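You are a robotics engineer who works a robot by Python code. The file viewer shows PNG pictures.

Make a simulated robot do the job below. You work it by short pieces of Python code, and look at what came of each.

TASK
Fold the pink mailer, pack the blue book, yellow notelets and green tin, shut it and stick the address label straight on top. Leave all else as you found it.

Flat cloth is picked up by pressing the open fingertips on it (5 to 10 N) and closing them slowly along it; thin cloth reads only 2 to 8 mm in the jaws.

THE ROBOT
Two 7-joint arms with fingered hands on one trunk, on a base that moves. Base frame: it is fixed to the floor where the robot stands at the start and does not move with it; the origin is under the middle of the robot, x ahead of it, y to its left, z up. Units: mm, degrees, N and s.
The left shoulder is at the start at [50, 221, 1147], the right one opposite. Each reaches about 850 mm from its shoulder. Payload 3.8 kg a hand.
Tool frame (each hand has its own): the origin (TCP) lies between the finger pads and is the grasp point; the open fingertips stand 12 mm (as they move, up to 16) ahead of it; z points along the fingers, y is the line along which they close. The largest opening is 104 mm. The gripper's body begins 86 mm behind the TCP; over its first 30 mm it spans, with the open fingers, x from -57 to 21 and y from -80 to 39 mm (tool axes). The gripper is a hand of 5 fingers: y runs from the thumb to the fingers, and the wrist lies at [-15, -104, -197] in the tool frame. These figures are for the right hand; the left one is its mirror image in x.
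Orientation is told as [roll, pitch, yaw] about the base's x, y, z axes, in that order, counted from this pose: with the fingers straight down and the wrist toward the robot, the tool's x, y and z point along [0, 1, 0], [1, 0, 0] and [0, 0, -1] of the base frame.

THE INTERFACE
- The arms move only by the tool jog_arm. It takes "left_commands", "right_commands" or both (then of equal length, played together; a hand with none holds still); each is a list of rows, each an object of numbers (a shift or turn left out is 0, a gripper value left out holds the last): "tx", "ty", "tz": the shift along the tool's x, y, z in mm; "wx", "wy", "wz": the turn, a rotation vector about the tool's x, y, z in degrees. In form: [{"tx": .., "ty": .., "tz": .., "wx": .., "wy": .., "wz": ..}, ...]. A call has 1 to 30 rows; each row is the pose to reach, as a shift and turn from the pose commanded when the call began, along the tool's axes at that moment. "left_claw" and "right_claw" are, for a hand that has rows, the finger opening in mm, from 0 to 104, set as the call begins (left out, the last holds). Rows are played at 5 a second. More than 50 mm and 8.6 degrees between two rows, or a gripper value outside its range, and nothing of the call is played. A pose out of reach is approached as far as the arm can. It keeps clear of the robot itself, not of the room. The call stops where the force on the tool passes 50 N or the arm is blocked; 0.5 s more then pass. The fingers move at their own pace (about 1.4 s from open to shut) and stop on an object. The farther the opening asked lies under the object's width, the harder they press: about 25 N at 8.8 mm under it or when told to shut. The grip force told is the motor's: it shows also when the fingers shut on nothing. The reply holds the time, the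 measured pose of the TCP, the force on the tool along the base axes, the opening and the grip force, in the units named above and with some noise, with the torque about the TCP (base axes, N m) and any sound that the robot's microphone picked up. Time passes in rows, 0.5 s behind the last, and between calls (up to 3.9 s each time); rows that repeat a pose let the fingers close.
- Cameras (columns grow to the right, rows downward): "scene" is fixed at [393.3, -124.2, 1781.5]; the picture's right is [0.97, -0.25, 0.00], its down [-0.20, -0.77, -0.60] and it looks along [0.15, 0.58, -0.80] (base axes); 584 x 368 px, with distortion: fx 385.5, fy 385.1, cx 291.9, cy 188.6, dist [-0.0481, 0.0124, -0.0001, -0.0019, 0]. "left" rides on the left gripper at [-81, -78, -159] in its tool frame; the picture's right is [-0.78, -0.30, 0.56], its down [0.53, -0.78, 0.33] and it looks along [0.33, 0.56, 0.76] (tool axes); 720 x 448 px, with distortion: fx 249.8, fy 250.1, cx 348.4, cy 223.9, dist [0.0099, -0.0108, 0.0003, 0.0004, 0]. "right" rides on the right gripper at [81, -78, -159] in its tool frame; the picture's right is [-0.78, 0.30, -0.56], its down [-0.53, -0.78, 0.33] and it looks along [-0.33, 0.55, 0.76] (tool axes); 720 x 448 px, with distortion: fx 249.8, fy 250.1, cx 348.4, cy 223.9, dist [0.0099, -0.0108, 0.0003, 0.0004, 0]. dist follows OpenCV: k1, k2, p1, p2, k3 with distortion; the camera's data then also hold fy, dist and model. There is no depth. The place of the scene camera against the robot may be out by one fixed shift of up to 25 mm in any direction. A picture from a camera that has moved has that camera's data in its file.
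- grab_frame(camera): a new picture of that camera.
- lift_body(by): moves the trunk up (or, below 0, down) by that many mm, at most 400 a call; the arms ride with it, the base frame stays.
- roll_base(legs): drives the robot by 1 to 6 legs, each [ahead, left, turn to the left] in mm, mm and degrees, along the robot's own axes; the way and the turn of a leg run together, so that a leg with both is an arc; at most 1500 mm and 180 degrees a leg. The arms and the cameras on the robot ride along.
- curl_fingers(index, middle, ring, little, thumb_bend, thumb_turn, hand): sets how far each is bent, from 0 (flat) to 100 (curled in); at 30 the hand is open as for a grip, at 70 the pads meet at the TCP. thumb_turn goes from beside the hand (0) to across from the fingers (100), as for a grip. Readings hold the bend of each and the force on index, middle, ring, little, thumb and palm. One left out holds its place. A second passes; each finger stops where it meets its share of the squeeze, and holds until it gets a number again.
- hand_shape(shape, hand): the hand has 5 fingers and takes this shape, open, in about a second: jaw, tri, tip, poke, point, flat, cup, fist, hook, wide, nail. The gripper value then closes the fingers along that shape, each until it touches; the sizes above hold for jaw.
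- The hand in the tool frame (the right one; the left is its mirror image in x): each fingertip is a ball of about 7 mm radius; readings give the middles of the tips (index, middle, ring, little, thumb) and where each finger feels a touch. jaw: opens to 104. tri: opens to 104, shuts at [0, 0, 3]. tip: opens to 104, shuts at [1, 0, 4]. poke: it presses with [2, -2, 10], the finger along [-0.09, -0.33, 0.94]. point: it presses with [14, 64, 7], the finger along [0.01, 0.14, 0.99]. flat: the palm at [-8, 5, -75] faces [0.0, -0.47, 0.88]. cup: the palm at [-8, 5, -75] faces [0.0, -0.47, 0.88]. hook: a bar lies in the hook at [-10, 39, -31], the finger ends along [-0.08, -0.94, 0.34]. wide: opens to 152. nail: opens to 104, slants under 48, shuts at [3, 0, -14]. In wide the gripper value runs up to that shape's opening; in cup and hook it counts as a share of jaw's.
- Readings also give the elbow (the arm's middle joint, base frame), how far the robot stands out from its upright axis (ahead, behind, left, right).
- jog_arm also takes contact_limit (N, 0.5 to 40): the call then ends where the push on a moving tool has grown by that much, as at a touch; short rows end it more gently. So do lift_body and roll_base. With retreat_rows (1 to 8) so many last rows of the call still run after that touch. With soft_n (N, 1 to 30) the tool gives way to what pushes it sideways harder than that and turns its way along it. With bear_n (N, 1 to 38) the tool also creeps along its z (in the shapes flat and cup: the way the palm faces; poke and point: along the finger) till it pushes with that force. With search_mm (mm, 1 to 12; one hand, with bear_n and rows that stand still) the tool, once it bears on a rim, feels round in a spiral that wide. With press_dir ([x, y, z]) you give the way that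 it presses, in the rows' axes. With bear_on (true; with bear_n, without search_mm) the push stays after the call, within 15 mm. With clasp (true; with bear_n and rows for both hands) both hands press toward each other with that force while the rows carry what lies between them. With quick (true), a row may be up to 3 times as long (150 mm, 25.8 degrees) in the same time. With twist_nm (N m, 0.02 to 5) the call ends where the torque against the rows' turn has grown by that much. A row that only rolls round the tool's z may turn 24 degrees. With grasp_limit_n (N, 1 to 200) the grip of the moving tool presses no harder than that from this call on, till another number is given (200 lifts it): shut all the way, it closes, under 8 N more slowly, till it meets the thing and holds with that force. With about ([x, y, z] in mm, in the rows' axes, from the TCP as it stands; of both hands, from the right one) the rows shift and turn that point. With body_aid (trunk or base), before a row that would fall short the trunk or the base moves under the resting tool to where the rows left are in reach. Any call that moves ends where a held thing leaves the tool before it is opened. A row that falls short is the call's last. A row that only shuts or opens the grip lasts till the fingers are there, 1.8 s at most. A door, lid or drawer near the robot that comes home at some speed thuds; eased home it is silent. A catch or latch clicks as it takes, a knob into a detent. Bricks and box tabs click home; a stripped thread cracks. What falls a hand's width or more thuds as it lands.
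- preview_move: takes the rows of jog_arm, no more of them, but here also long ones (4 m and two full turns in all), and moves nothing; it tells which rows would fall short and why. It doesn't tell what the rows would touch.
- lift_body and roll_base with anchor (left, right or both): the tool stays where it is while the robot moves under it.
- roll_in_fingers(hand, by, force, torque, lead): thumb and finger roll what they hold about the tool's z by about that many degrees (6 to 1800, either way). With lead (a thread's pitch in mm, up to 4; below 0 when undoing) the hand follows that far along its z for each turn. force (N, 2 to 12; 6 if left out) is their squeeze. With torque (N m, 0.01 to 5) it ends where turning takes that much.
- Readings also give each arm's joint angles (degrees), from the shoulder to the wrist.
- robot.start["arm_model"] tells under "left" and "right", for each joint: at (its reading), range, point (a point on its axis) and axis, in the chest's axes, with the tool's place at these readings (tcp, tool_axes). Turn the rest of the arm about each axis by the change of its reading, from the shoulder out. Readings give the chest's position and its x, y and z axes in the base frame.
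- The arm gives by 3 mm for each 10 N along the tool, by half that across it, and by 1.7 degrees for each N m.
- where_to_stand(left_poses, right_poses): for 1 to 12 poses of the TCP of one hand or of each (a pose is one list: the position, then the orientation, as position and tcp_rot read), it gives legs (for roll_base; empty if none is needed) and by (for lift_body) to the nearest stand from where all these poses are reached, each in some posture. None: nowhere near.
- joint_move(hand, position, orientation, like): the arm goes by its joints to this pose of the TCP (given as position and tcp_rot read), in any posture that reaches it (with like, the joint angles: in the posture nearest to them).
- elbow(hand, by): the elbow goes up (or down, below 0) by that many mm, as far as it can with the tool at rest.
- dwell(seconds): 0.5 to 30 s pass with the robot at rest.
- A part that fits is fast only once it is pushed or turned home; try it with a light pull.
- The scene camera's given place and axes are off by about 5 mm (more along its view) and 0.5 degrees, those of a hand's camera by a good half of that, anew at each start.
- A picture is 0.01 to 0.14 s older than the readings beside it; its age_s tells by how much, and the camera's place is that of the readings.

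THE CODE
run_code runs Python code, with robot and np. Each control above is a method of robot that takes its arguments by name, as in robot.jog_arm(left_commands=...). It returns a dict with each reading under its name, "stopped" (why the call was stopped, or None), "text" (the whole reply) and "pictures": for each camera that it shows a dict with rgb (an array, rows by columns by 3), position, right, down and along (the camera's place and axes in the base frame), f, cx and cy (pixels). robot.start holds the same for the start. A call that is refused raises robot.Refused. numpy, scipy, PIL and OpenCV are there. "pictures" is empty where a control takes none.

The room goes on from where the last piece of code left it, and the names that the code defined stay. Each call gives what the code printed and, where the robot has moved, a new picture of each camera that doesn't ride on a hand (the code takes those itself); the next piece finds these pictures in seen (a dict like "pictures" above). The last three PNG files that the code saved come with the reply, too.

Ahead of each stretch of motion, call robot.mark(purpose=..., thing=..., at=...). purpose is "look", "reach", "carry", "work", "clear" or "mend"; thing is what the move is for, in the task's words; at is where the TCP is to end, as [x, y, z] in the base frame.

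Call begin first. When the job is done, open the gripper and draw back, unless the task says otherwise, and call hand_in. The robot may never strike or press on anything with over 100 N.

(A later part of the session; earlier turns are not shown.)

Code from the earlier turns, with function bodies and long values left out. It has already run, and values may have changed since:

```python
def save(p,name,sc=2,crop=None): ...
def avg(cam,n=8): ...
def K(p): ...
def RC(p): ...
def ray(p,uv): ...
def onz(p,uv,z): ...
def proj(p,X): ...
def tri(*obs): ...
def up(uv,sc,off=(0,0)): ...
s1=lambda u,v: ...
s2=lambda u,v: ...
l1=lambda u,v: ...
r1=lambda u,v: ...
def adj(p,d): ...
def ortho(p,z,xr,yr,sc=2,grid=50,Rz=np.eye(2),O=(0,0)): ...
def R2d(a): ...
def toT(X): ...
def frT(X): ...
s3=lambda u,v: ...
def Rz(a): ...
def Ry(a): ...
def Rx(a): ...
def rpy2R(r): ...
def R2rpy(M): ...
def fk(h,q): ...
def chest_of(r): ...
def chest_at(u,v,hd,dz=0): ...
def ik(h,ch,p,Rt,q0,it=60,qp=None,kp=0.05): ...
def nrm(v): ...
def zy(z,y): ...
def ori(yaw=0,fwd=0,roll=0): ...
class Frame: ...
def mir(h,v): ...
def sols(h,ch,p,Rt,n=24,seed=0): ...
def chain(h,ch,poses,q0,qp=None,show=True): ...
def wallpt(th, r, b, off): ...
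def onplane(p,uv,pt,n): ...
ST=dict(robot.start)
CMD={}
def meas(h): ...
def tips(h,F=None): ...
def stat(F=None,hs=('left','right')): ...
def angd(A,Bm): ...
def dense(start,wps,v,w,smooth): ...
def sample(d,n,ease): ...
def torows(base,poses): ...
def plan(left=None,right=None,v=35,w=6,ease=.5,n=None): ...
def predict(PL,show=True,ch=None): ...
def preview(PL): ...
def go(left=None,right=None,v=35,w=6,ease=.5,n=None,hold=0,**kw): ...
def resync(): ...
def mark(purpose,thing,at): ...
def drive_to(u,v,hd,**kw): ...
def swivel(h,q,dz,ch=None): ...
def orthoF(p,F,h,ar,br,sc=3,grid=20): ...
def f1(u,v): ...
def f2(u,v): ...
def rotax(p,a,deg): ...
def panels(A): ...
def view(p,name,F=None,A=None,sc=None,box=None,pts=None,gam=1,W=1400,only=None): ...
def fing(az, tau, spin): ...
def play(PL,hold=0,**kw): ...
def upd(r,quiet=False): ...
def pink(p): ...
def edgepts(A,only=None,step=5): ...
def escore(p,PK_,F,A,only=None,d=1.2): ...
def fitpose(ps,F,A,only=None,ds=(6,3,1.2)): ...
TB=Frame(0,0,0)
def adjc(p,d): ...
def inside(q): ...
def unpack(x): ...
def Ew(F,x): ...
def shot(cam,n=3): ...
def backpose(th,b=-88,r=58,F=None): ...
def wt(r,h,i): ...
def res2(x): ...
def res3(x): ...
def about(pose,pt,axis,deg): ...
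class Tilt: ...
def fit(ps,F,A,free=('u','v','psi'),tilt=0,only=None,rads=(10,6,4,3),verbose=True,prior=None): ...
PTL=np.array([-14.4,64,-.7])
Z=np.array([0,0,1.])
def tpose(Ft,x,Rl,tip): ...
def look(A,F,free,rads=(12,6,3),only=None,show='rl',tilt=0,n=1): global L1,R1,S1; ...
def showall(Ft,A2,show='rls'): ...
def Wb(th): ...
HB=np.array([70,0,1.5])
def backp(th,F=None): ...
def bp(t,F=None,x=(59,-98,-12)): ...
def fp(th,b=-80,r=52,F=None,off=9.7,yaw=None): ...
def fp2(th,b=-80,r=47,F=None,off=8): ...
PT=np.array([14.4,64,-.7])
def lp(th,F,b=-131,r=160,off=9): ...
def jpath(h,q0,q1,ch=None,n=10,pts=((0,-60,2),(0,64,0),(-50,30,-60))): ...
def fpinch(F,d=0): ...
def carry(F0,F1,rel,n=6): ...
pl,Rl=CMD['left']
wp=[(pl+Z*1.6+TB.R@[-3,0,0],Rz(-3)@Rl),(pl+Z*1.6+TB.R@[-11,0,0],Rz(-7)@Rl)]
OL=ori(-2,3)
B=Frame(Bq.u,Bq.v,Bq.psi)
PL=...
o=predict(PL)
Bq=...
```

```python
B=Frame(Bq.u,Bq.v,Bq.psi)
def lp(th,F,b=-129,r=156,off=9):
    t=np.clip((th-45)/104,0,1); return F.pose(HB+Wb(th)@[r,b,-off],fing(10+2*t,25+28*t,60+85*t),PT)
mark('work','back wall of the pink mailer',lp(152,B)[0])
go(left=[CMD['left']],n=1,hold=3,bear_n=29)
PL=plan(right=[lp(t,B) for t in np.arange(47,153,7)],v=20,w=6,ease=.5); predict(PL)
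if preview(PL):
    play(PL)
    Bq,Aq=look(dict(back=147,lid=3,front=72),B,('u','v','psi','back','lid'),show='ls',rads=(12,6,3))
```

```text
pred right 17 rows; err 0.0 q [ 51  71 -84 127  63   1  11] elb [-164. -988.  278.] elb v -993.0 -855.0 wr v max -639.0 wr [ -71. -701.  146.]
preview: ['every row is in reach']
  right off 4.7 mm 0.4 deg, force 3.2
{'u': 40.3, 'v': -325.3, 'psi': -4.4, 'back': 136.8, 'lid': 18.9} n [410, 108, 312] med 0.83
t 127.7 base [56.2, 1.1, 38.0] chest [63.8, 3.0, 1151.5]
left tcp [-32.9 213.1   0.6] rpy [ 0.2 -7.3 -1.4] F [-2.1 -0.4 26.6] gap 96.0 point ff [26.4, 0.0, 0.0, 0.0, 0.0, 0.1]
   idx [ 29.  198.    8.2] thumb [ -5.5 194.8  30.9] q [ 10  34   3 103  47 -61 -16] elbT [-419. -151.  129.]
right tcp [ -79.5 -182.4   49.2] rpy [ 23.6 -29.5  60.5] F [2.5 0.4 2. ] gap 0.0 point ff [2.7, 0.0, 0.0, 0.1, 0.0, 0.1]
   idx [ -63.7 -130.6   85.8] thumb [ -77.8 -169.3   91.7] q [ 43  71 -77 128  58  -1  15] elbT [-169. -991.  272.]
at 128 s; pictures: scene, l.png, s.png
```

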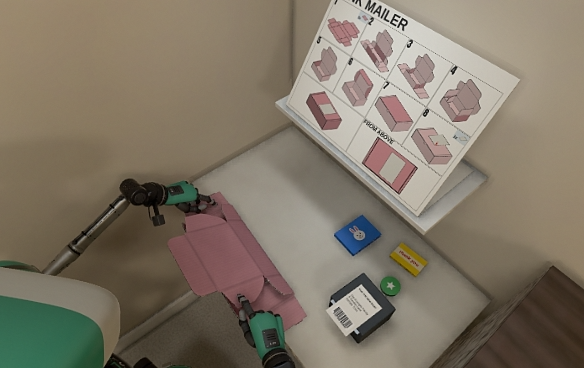

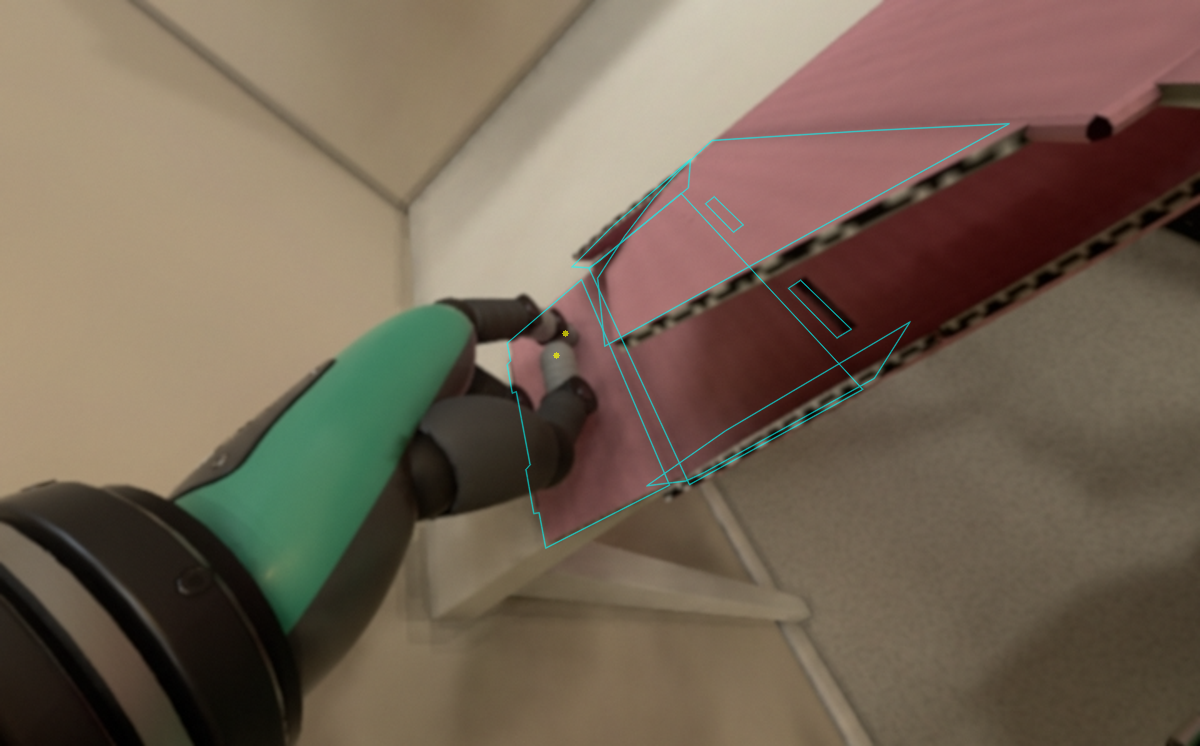

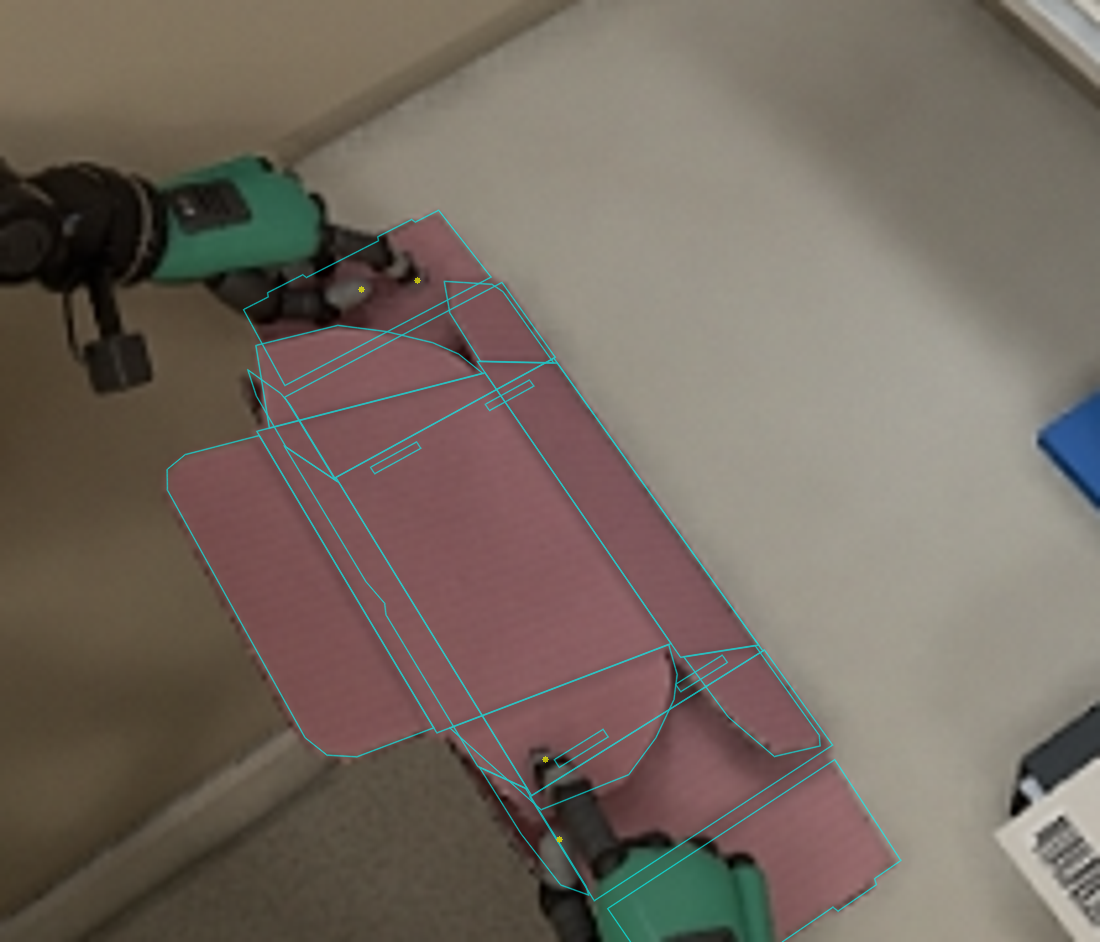

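```python
upd(robot.dwell(seconds=2)); print(ST['right_force'],ST['right_finger forces'])
wr=[lp(t,B) for t in np.arange(145,74,-10)]+[lp(66,B,b=-133,off=13)]
mark('clear','back wall of the pink mailer',wr[-1][0])
PL=plan(right=wr,v=26,w=7.5,ease=.3); predict(PL); play(PL)
Bq,Aq=look(dict(back=62,lid=6,front=72),B,('u','v','psi','back','lid','front'),show='rls',rads=(12,6,3))
```

```text
[1.1, -0.1, 1.4] [1.9, 0.1, 0.0, 0.0, 0.1, 0.1]
pred right 11 rows; err 0.0 q [ 24  36 -24 119  44 -54  79] elb [-182. -887.  141.] elb v -993.0 -887.0 wr v max -653.0 wr [  24. -653.  247.]
  right off 2.7 mm 0.4 deg, force 1.0
{'u': 41.1, 'v': -326.9, 'psi': -4.9, 'back': 67.7, 'lid': 4.6, 'front': 68.4} n [245, 121, 278] med 0.63
t 133.7 base [56.1, 1.1, 38.0] chest [63.5, 2.9, 1153.1]
left tcp [-35.2 214.1   1.1] rpy [ 0.2 -7.3 -0.9] F [-0.4 -0.4 25.9] gap 0.1 point ff [26.8, 0.1, 0.1, 0.0, 0.0, 0.0]
   idx [ 25.9 200.1   8.3] thumb [ -7.7 195.9  31.4] q [ 10  34   3 103  47 -61 -16] elbT [-416. -150.  129.]
right tcp [  79.5 -142.9  139.1] rpy [58.9 10.7  4.3] F [-0.  -0.9  0.4] gap 0.0 point ff [0.0, 0.0, 0.0, 0.1, 0.1, 0.0]
   idx [ 142.6 -130.2  138.5] thumb [ 116.6 -154.1  160.9] q [ 24  36 -24 119  43 -54  80] elbT [-180. -886.  142.]
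at 134 s; pictures: scene, r.png, l.png, s.png
```

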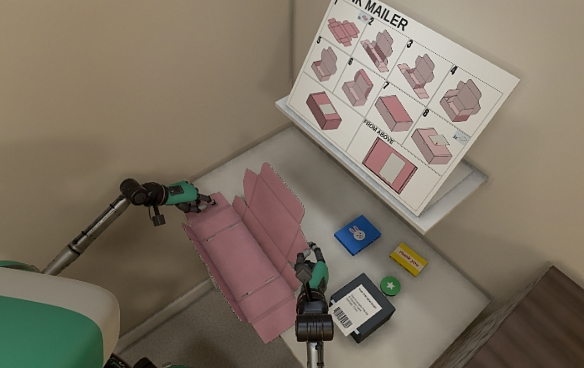

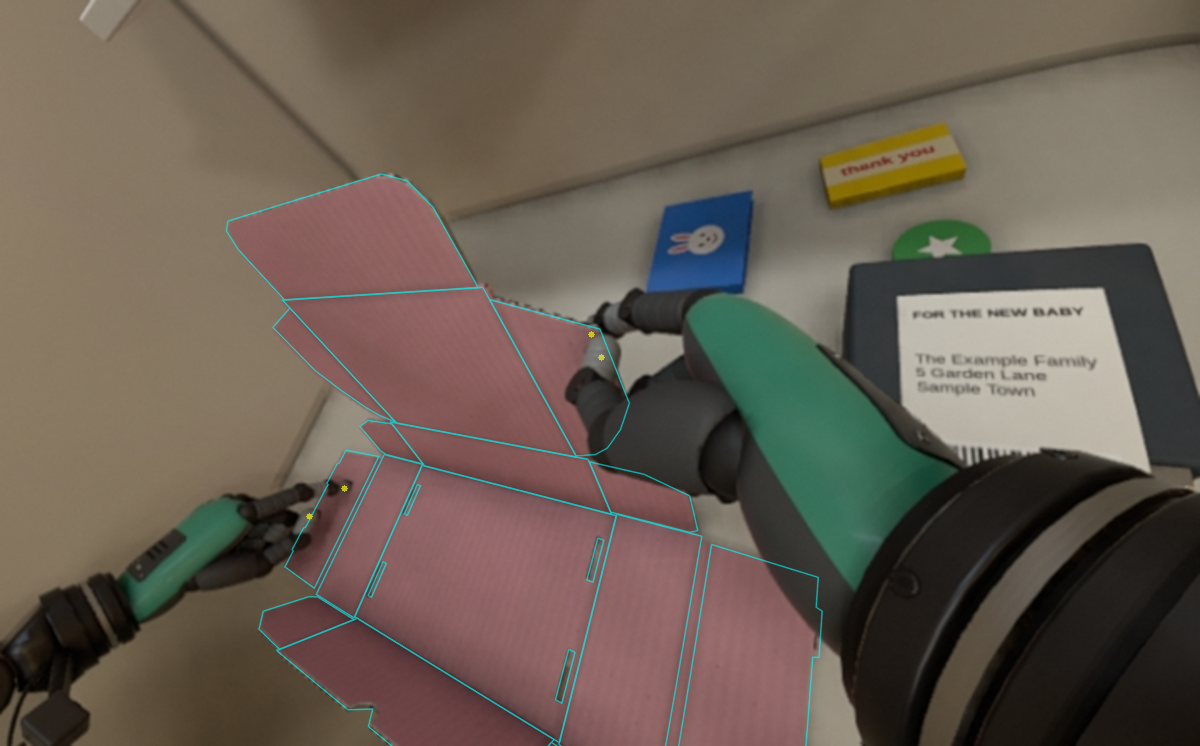

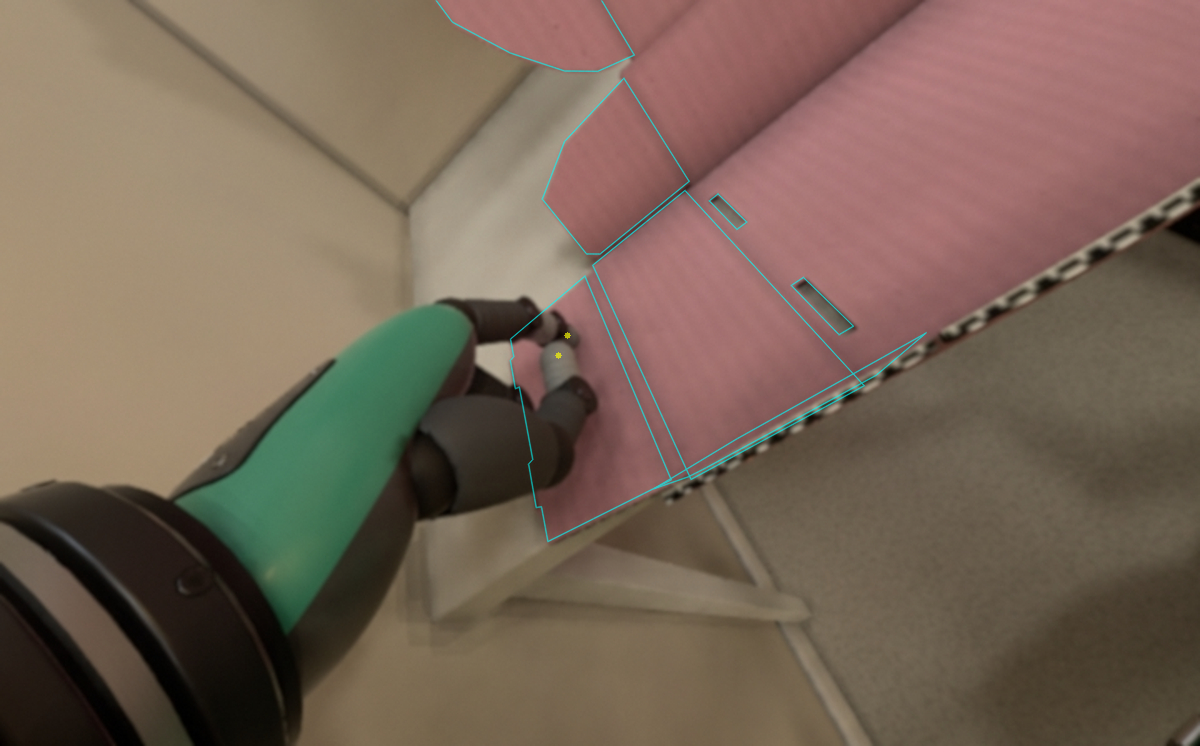

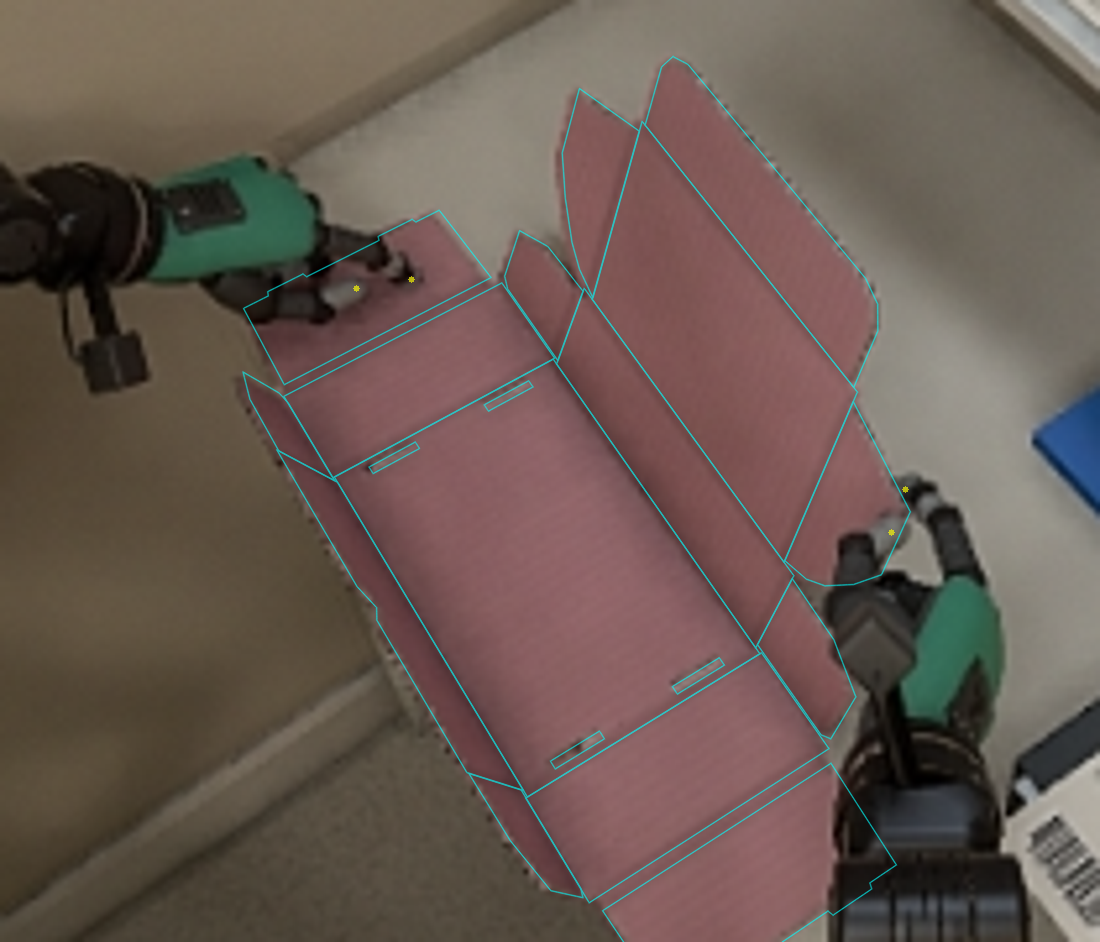

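```python
B=Frame(41,-326.9,-4.7); A0=dict(back=68,lid=4,front=67)
def rollp(th,F,s=-1,a=-44,r=45,off=9):
    t=np.radians(th); x_=[a,s*(177+r*np.cos(t)+off*np.sin(t)),1.5+r*np.sin(t)-off*np.cos(t)]
    return F.pose(x_,ori(-s*np.interp(th,[0,60,122],[15,32,60]),np.interp(th,[0,122],[50,35])),PT if s<0 else PTL)
OL=ori(-76,6); pr,Rr=CMD['right']
wr=[(pr+B.R@[0,-50,0],Rr),B.pose([40,-235,125],ori(25,15,25),PT),B.pose([-95,-245,55],ori(18,40),PT),B.pose([-100,-235,-20],ori(15,50),PT),B.pose([-44,-219,-30],ori(15,50),PT)]
wl=[(CMD['left'][0]+Z*40,CMD['left'][1]),B.pose([20,150,75],ori(-20,3),PTL),B.pose([12,-80,70],OL,PTL),B.pose([12,-126,40],OL,PTL),B.pose([12,-127,13],OL,PTL)]
PL=plan(left=wl,right=wr,v=34,w=7,ease=.4); predict(PL); preview(PL)
ch=chest_of(ST); qe=predict(PL,False)['right'][0][-1]; chain('right',ch,[(str(t),rollp(t,B)) for t in (-20,30,60,90,122)],qe);
```

```text
pred left 18 rows; err 0.0 q [ 38  20 -31  86  71 -84 -64] elb [-278. -199.  141.] elb v -199.0 -120.0 wr v max -78.0 wr [  41. -264.  191.]
pred right 18 rows; err 28.2 q [-39  -7 -15 105  19  31 -31] elb [-507. -754.  151.] elb v -1015.0 -752.0 wr v max -617.0 wr [-270. -617.  -33.]
preview: ['right hand would fall short: row 9, 10, 11, 12, 13, 14, 15, 16, 17, 18 (row 9: joint 4 at its end (1 is at the shoulder); short by 19.0 mm and 5.0 degrees; no clear posture reaches the last pose from here; it does with the base 0.0 mm ahead and 100.0 to the left; it does with the tool turned by [-17.0, 25.0, 0.0] degrees about the base axes; with body_aid the robot looks for a place from which the rows are in reach)']
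-20        [-40  -7 -15 107  19  30 -32] err 0/0 elb [-510. -752.  154.] wr [-270. -614.  -25.]
30         [-45   0 -14 121  20  15 -30] err 0/0 elb [-520. -795.  169.] wr [-256. -654.   30.]
60         [-44   7 -13 129  22   3 -28] err 0/0 elb [-509. -827.  167.] wr [-235. -674.   66.]
90         [-37  22 -12 133  28  -9 -22] err 0/0 elb [-451. -891.  154.] wr [-191. -697.   94.]
122        [-22  42 -18 130  40 -15 -18] err 0/0 elb [-349. -951.  159.] wr [-135. -706.  109.]
at 134 s; pictures: scene
```

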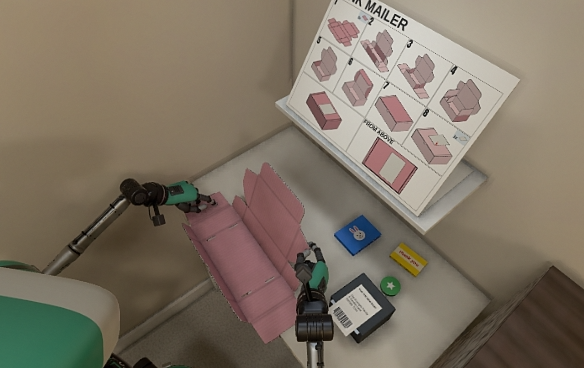

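```python
TH=np.array([0,-59.5,1.8])
def rollp(th,F,s=-1,a=-50,r=47,off=9.7,tip=None):
    t=np.radians(th); x_=[a,s*(177+r*np.cos(t)+off*np.sin(t)),1.5+r*np.sin(t)-off*np.cos(t)]
    return F.pose(x_,ori(-s*np.interp(th,[0,122],[72,60]),np.interp(th,[0,90,125],[58,46,32])),TH if tip is None else tip)
OL=ori(-60,4); pr,Rr=CMD['right']; w0=(pr+B.R@[0,-55,5],Rr)
wr=[B.pose([-10,-240,150],ori(45,15,20),TH),B.pose([-58,-285,50],ori(70,50),TH),B.pose([-56,-275,-22],ori(72,58),TH),B.pose([-50,-224,-26],ori(72,58),TH)]
wl=[B.pose([25,150,75],ori(-20,3),PTL),B.pose([32,-80,70],OL,PTL),B.pose([32,-126,40],OL,PTL),B.pose([32,-127,13],OL,PTL)]
PL=plan(left=wl,right=[w0]+wr,v=34,w=7,ease=.4); predict(PL); preview(PL)
ch=chest_of(ST); qe=predict(PL,False)['right'][0][-1]; chain('right',ch,[(str(t),rollp(t,B)) for t in (-20,30,60,90,122)],qe);
```

```text
pred left 20 rows; err 0.0 q [ 33  21 -30  95  61 -77 -46] elb [-300. -196.  130.] elb v -196.0 -120.0 wr v max -79.0 wr [  11. -279.  197.]
pred right 20 rows; err 0.0 q [  0  55 -40 112  15  28  18] elb [-258. -972.  185.] elb v -1026.0 -906.0 wr v max -673.0 wr [ -88. -730.   41.]
preview: ['every row is in reach']
-20        [  1  54 -40 112  15  27  18] err 0/0 elb [-257. -969.  182.] wr [ -87. -723.   44.]
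30         [ -5  57 -32 123  20  15  16] err 0/0 elb [-266. -983.  197.] wr [ -95. -720.   97.]
60         [ -5  54 -29 129  21   2  14] err 0/0 elb [-272. -973.  182.] wr [-100. -697.  131.]
90         [ -3  46 -29 132  19 -12  13] err 0/0 elb [-276. -946.  153.] wr [-103. -665.  154.]
122        [  8  35 -35 131  17 -37  13] err 0/0 elb [-251. -893.  120.] wr [ -93. -612.  188.]
at 134 s; pictures: scene
```

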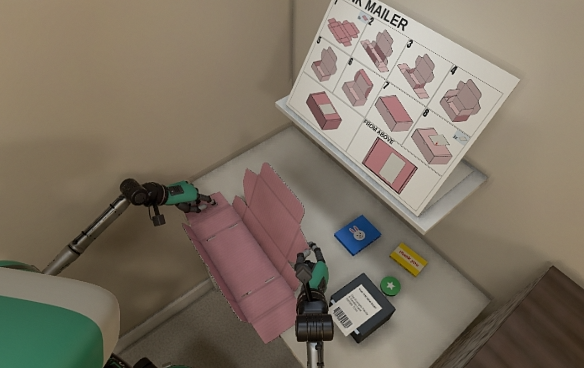

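```python
mark('clear','lid of the pink mailer',w0[0])
go(left=[(CMD['left'][0]+Z*45,CMD['left'][1])],right=[w0],v=16); resync()
mark('reach','right side wall of the pink mailer',wr[-1][0])
upd(robot.curl_fingers(hand='right',index=100,thumb_bend=30,thumb_turn=97)); print(ST['right_fingertips'])
PL=plan(left=wl,right=wr,v=34,w=7,ease=.4); predict(PL)
if preview(PL):
    play(PL); go(left=[B.pose([32,-127,4],OL,PTL)],n=1,hold=4,bear_n=26)
    Bq,Aq=look(A0,B,('u','v','psi','back','front'),show='rs',rads=(8,4,3))
```

```text
left off 11.5 mm 0.3 deg, force 0.9
  right off 2.1 mm 0.3 deg, force 0.6
[[8.5, 13.8, 2.5], [-10.0, -6.6, -57.5], [-25.5, -8.7, -62.0], [-37.0, -9.0, -66.8], [5.1, -56.1, 2.6]]
pred left 19 rows; err 0.0 q [ 33  21 -30  96  61 -78 -46] elb [-299. -196.  128.] elb v -196.0 -120.0 wr v max -79.0 wr [  11. -279.  197.]
pred right 19 rows; err 0.0 q [ -1  55 -40 113  15  28  18] elb [-258. -972.  185.] elb v -1026.0 -938.0 wr v max -687.0 wr [ -88. -730.   41.]
preview: ['every row is in reach']
  left off 1.8 mm 0.3 deg, force 0.3
  right off 1.7 mm 0.2 deg, force 0.5
{'u': 36.4, 'v': -329.1, 'psi': -0.3, 'back': 68.1, 'front': 68.4} n [362, 133, 301] med 0.78
t 143.4 base [56.1, 1.1, 38.0] chest [61.8, 5.1, 1151.8]
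left tcp [ 13.7 -66.6  -2.9] rpy [ -0.1  -7.4 -64.8] F [-3.   4.7 20. ] gap 0.1 point ff [20.9, 0.1, 0.1, 0.0, 0.1, 0.0]
   idx [  29.  -133.2    9. ] thumb [  9.7 -99.3  27.6] q [ 32  21 -29  94  63 -75 -50] elbT [-307. -199.  122.]
right tcp [ -54.2 -187.8   26. ] rpy [ -0.5 -57.9  67.9] F [-0.9 -0.   0. ] gap 65.5 fingers ff [0.0, 0.0, 0.0, 0.1, 0.1, 0.1]
   idx [ -79.4 -234.6   51. ] thumb [ -70.5 -215.   -26.2] q [ -1  55 -39 113  16  28  18] elbT [-259. -972.  182.]
at 143 s; pictures: scene, r.png, s.png
```

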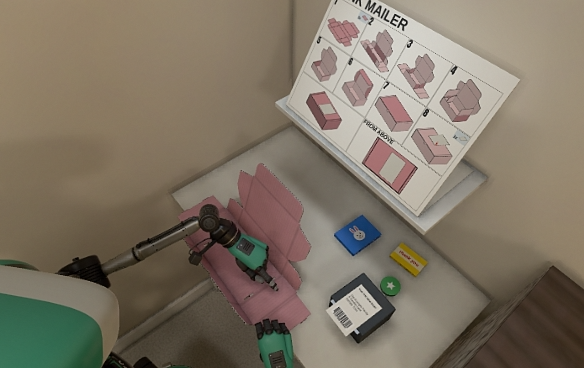

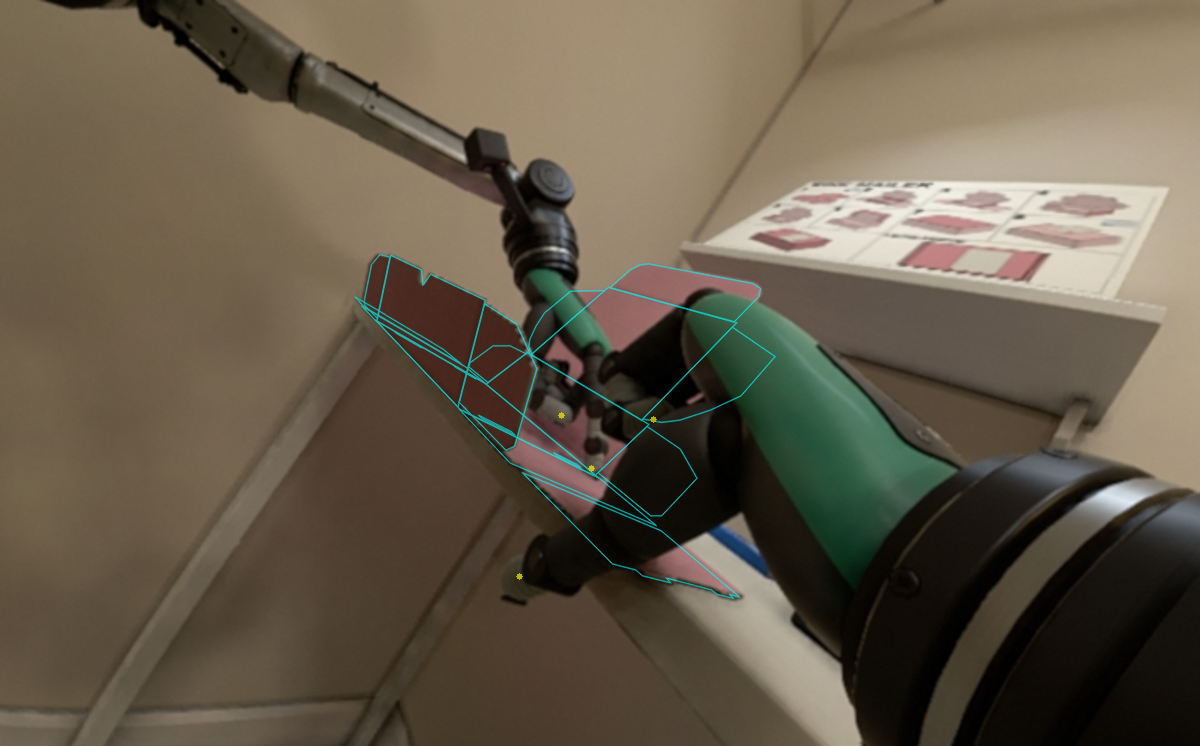

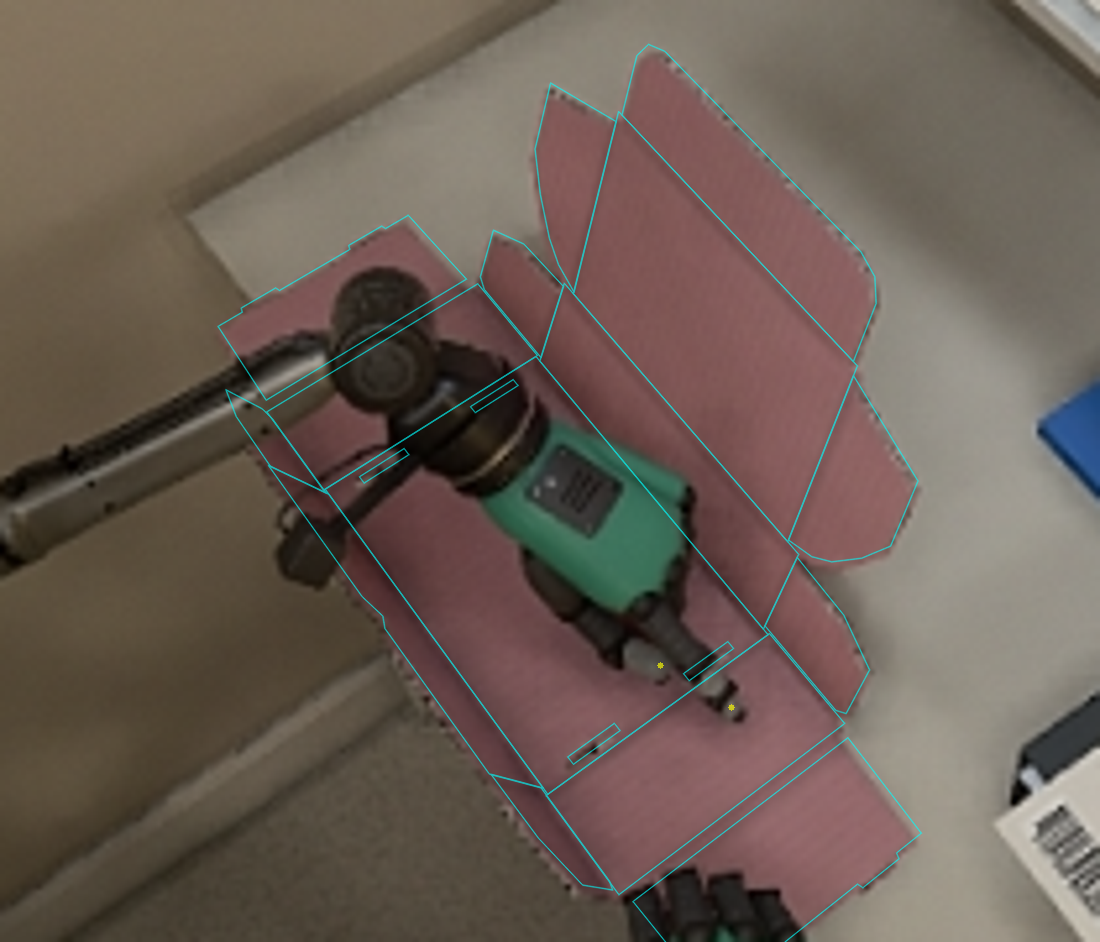

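```python
B=Frame(Bq.u,Bq.v,Bq.psi)
Bq,A1=look(A0,B,('u','v','psi'),rads=(6,4,3),show='rls')
```

```text
{'u': 36.2, 'v': -329.7, 'psi': -0.2} n [363, 122, 303] med 0.83
t 143.4 base [56.1, 1.1, 38.0] chest [61.8, 5.1, 1151.8]
left tcp [ 13.7 -66.1  -2.9] rpy [ -0.1  -7.4 -64.9] F [-3.   4.7 20. ] gap 0.1 point ff [20.9, 0.1, 0.1, 0.0, 0.1, 0.0]
   idx [  28.9 -132.6    9. ] thumb [  9.7 -98.7  27.6] q [ 32  21 -29  94  63 -75 -50] elbT [-307. -199.  122.]
right tcp [ -54.4 -187.2   26. ] rpy [ -0.5 -57.9  67.8] F [-0.9 -0.   0. ] gap 65.5 fingers ff [0.0, 0.0, 0.0, 0.1, 0.1, 0.1]
   idx [ -79.7 -233.8   51. ] thumb [ -70.7 -214.3  -26.2] q [ -1  55 -39 113  16  28  18] elbT [-259. -972.  182.]
at 143 s; pictures: r.png, l.png, s.png
```

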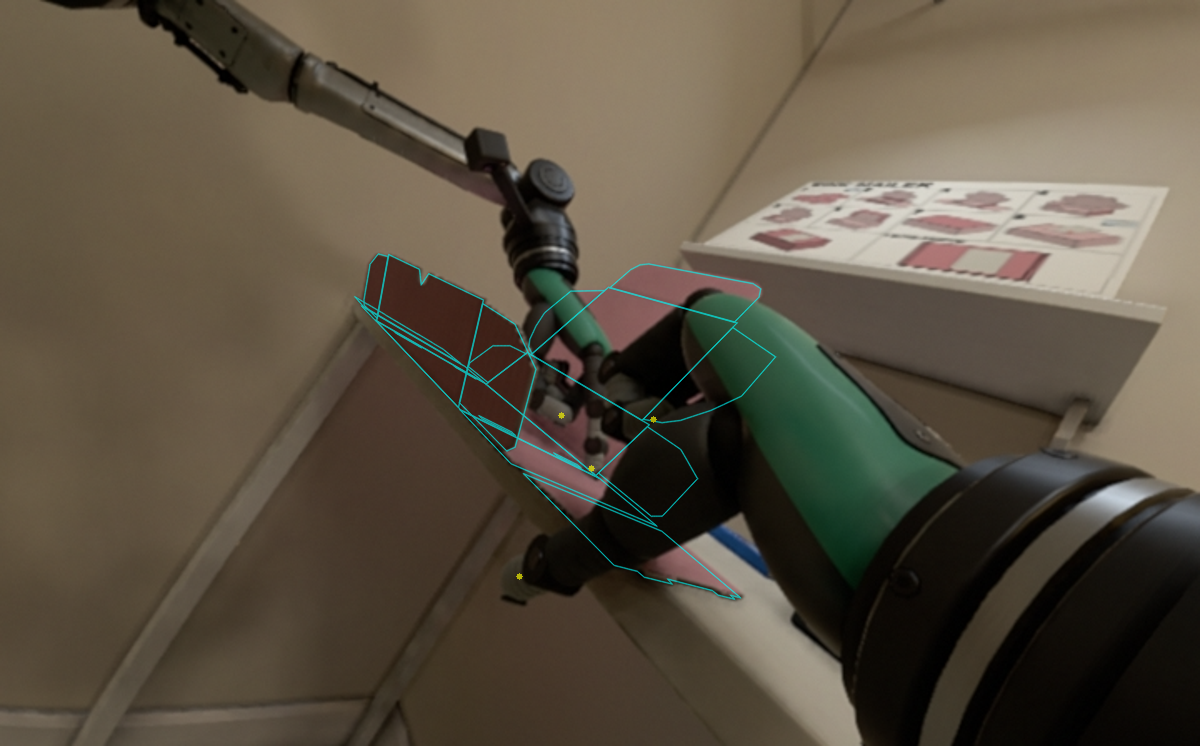

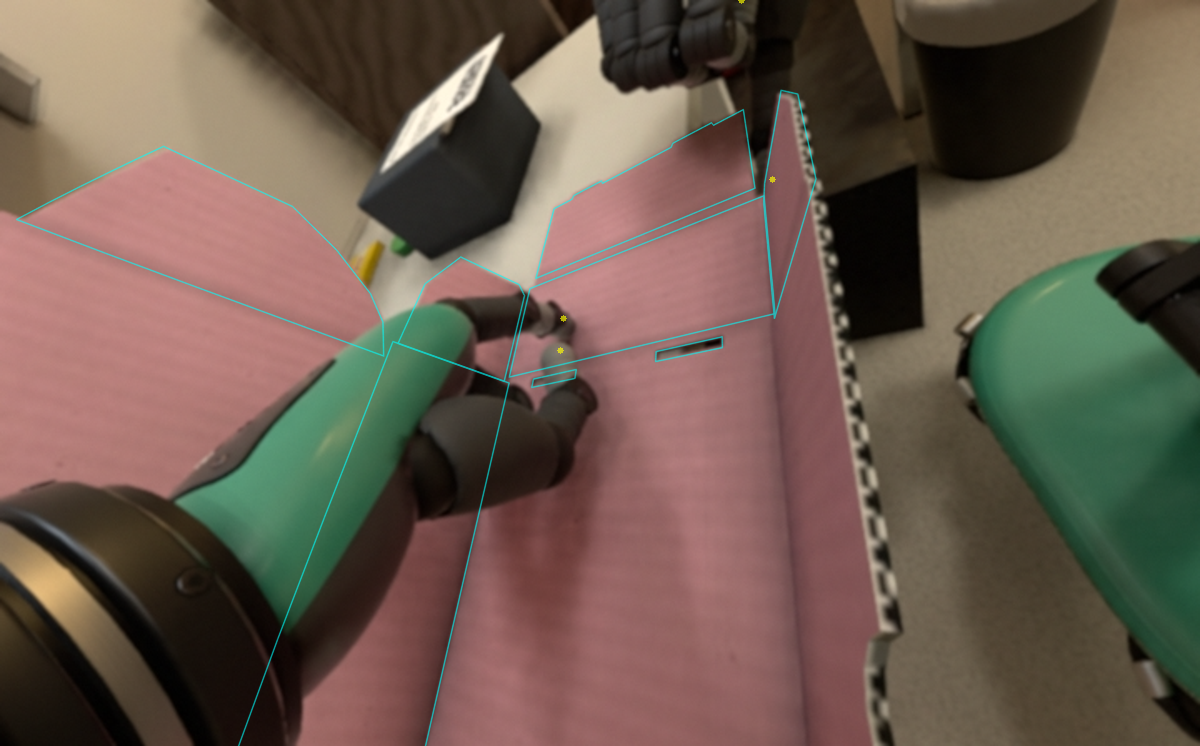

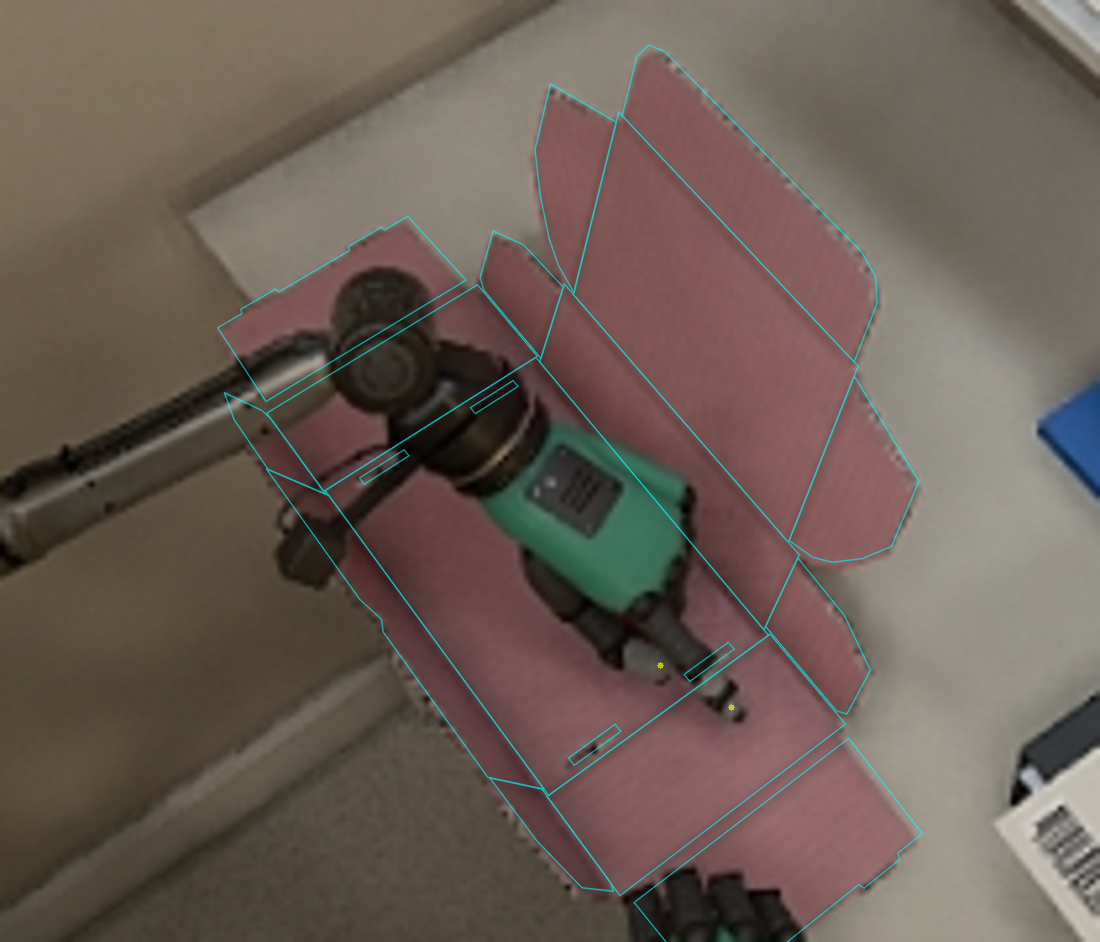

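```python
B=Frame(Bq.u,Bq.v,Bq.psi)
TT=np.array(ST['right_fingertips'][4],float); print(TT)
def rollp(th,F,s=-1,a=-50,r=47,off=9.7,tip=None):
    t=np.radians(th); x_=[a,s*(177+r*np.cos(t)+off*np.sin(t)),1.5+r*np.sin(t)-off*np.cos(t)]
    return F.pose(x_,ori(-s*np.interp(th,[0,122],[70,66]),np.interp(th,[0,60,125],[58,56,47])),TH if tip is None else tip)
af=lambda th: np.interp(th,[20,90,122],[-52,-28,-24])
wp=[rollp(th,B,-1,af(th),tip=TT) for th in (-28,-15,0,15,30,45,60,75,90)]
wp2=[rollp(th,B,-1,af(th),tip=TT) for th in (105,115,125)]
PL=plan(right=wp+wp2,v=9,w=4,ease=.3); predict(PL); preview(PL)
for p,Rm in PL['right'][::3]: print(B.inv(p+Rm@TT).round(),B.inv(p+Rm@[8.5,13.8,2.5]).round(),B.inv(p+Rm@[-45,28,-28]).round())
print(B.inv(tips('left')).round())
```

```text
[  4.9 -60.8   1.2]
pred right 18 rows; err 0.0 q [ 24  54 -49 121  17  -3  29] elb [-189. -947.  191.] elb v -985.0 -947.0 wr v max -655.0 wr [ -42. -655.  149.]
preview: ['every row is in reach']
[ -61. -215.  -28.] [ -49. -176.   35.] [  -6. -213.   63.]
[ -52. -221.  -16.] [ -41. -182.   46.] [   3. -217.   75.]
[ -50. -224.   11.] [ -39. -184.   73.] [   5. -219.  102.]
[ -40. -211.   35.] [ -27. -170.   96.] [  16. -206.  125.]
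[ -30. -191.   47.] [ -15. -146.  106.] [  28. -181.  135.]
[ -25. -169.   49.] [  -9. -122.  104.] [  35. -156.  135.]
[[  29. -133.    9.]
 [  17.  -48.   52.]
 [  29.  -39.   58.]
 [  40.  -33.   62.]
 [  10.  -99.   28.]]
at 143 s; pictures: scene
```

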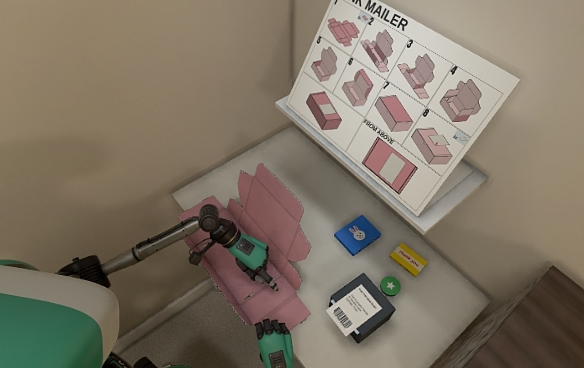

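```python
mark('work','pink mailer, right inner wall',wp2[-1][0])
r=go(right=wp[:7],v=9,w=4,ease=.3)
A0['rollR']=62
Bq,A1=look(A0,B,('u','v','psi','rollR','sideR'),rads=(12,6,3),show='rls')
```

```text
right off 3.6 mm 0.7 deg, force 9.7
{'u': 25.6, 'v': -334.6, 'psi': 7.0, 'rollR': 46.7, 'sideR': -1.3} n [343, 118, 316] med 0.77
t 146.1 base [56.1, 1.0, 38.0] chest [63.3, 3.4, 1152.3]
left tcp [ 19.3 -66.8   0.5] rpy [  0.1  -7.6 -71.3] F [ 6.3 -3.5 22.6] gap 95.9 point ff [22.0, 0.0, 0.1, 0.0, 0.1, 0.0]
   idx [  26.8 -131.3   10.6] thumb [ 11.5 -98.7  31. ] q [ 32  21 -29  94  63 -74 -49] elbT [-304. -203.  123.]
right tcp [ -35.6 -174.3   89.4] rpy [  0.6 -55.4  60.2] F [-8.4 -4.8 -1. ] gap 72.2 fingers ff [0.0, 0.0, 0.0, 0.0, 8.1, 0.0]
   idx [ -65.3 -216.8  116.7] thumb [ -73.4 -207.6   31.2] q [  6  61 -38 121  18  17  25] elbT [-229. -984.  209.]
at 146 s; pictures: scene, r.png, l.png, s.png
```

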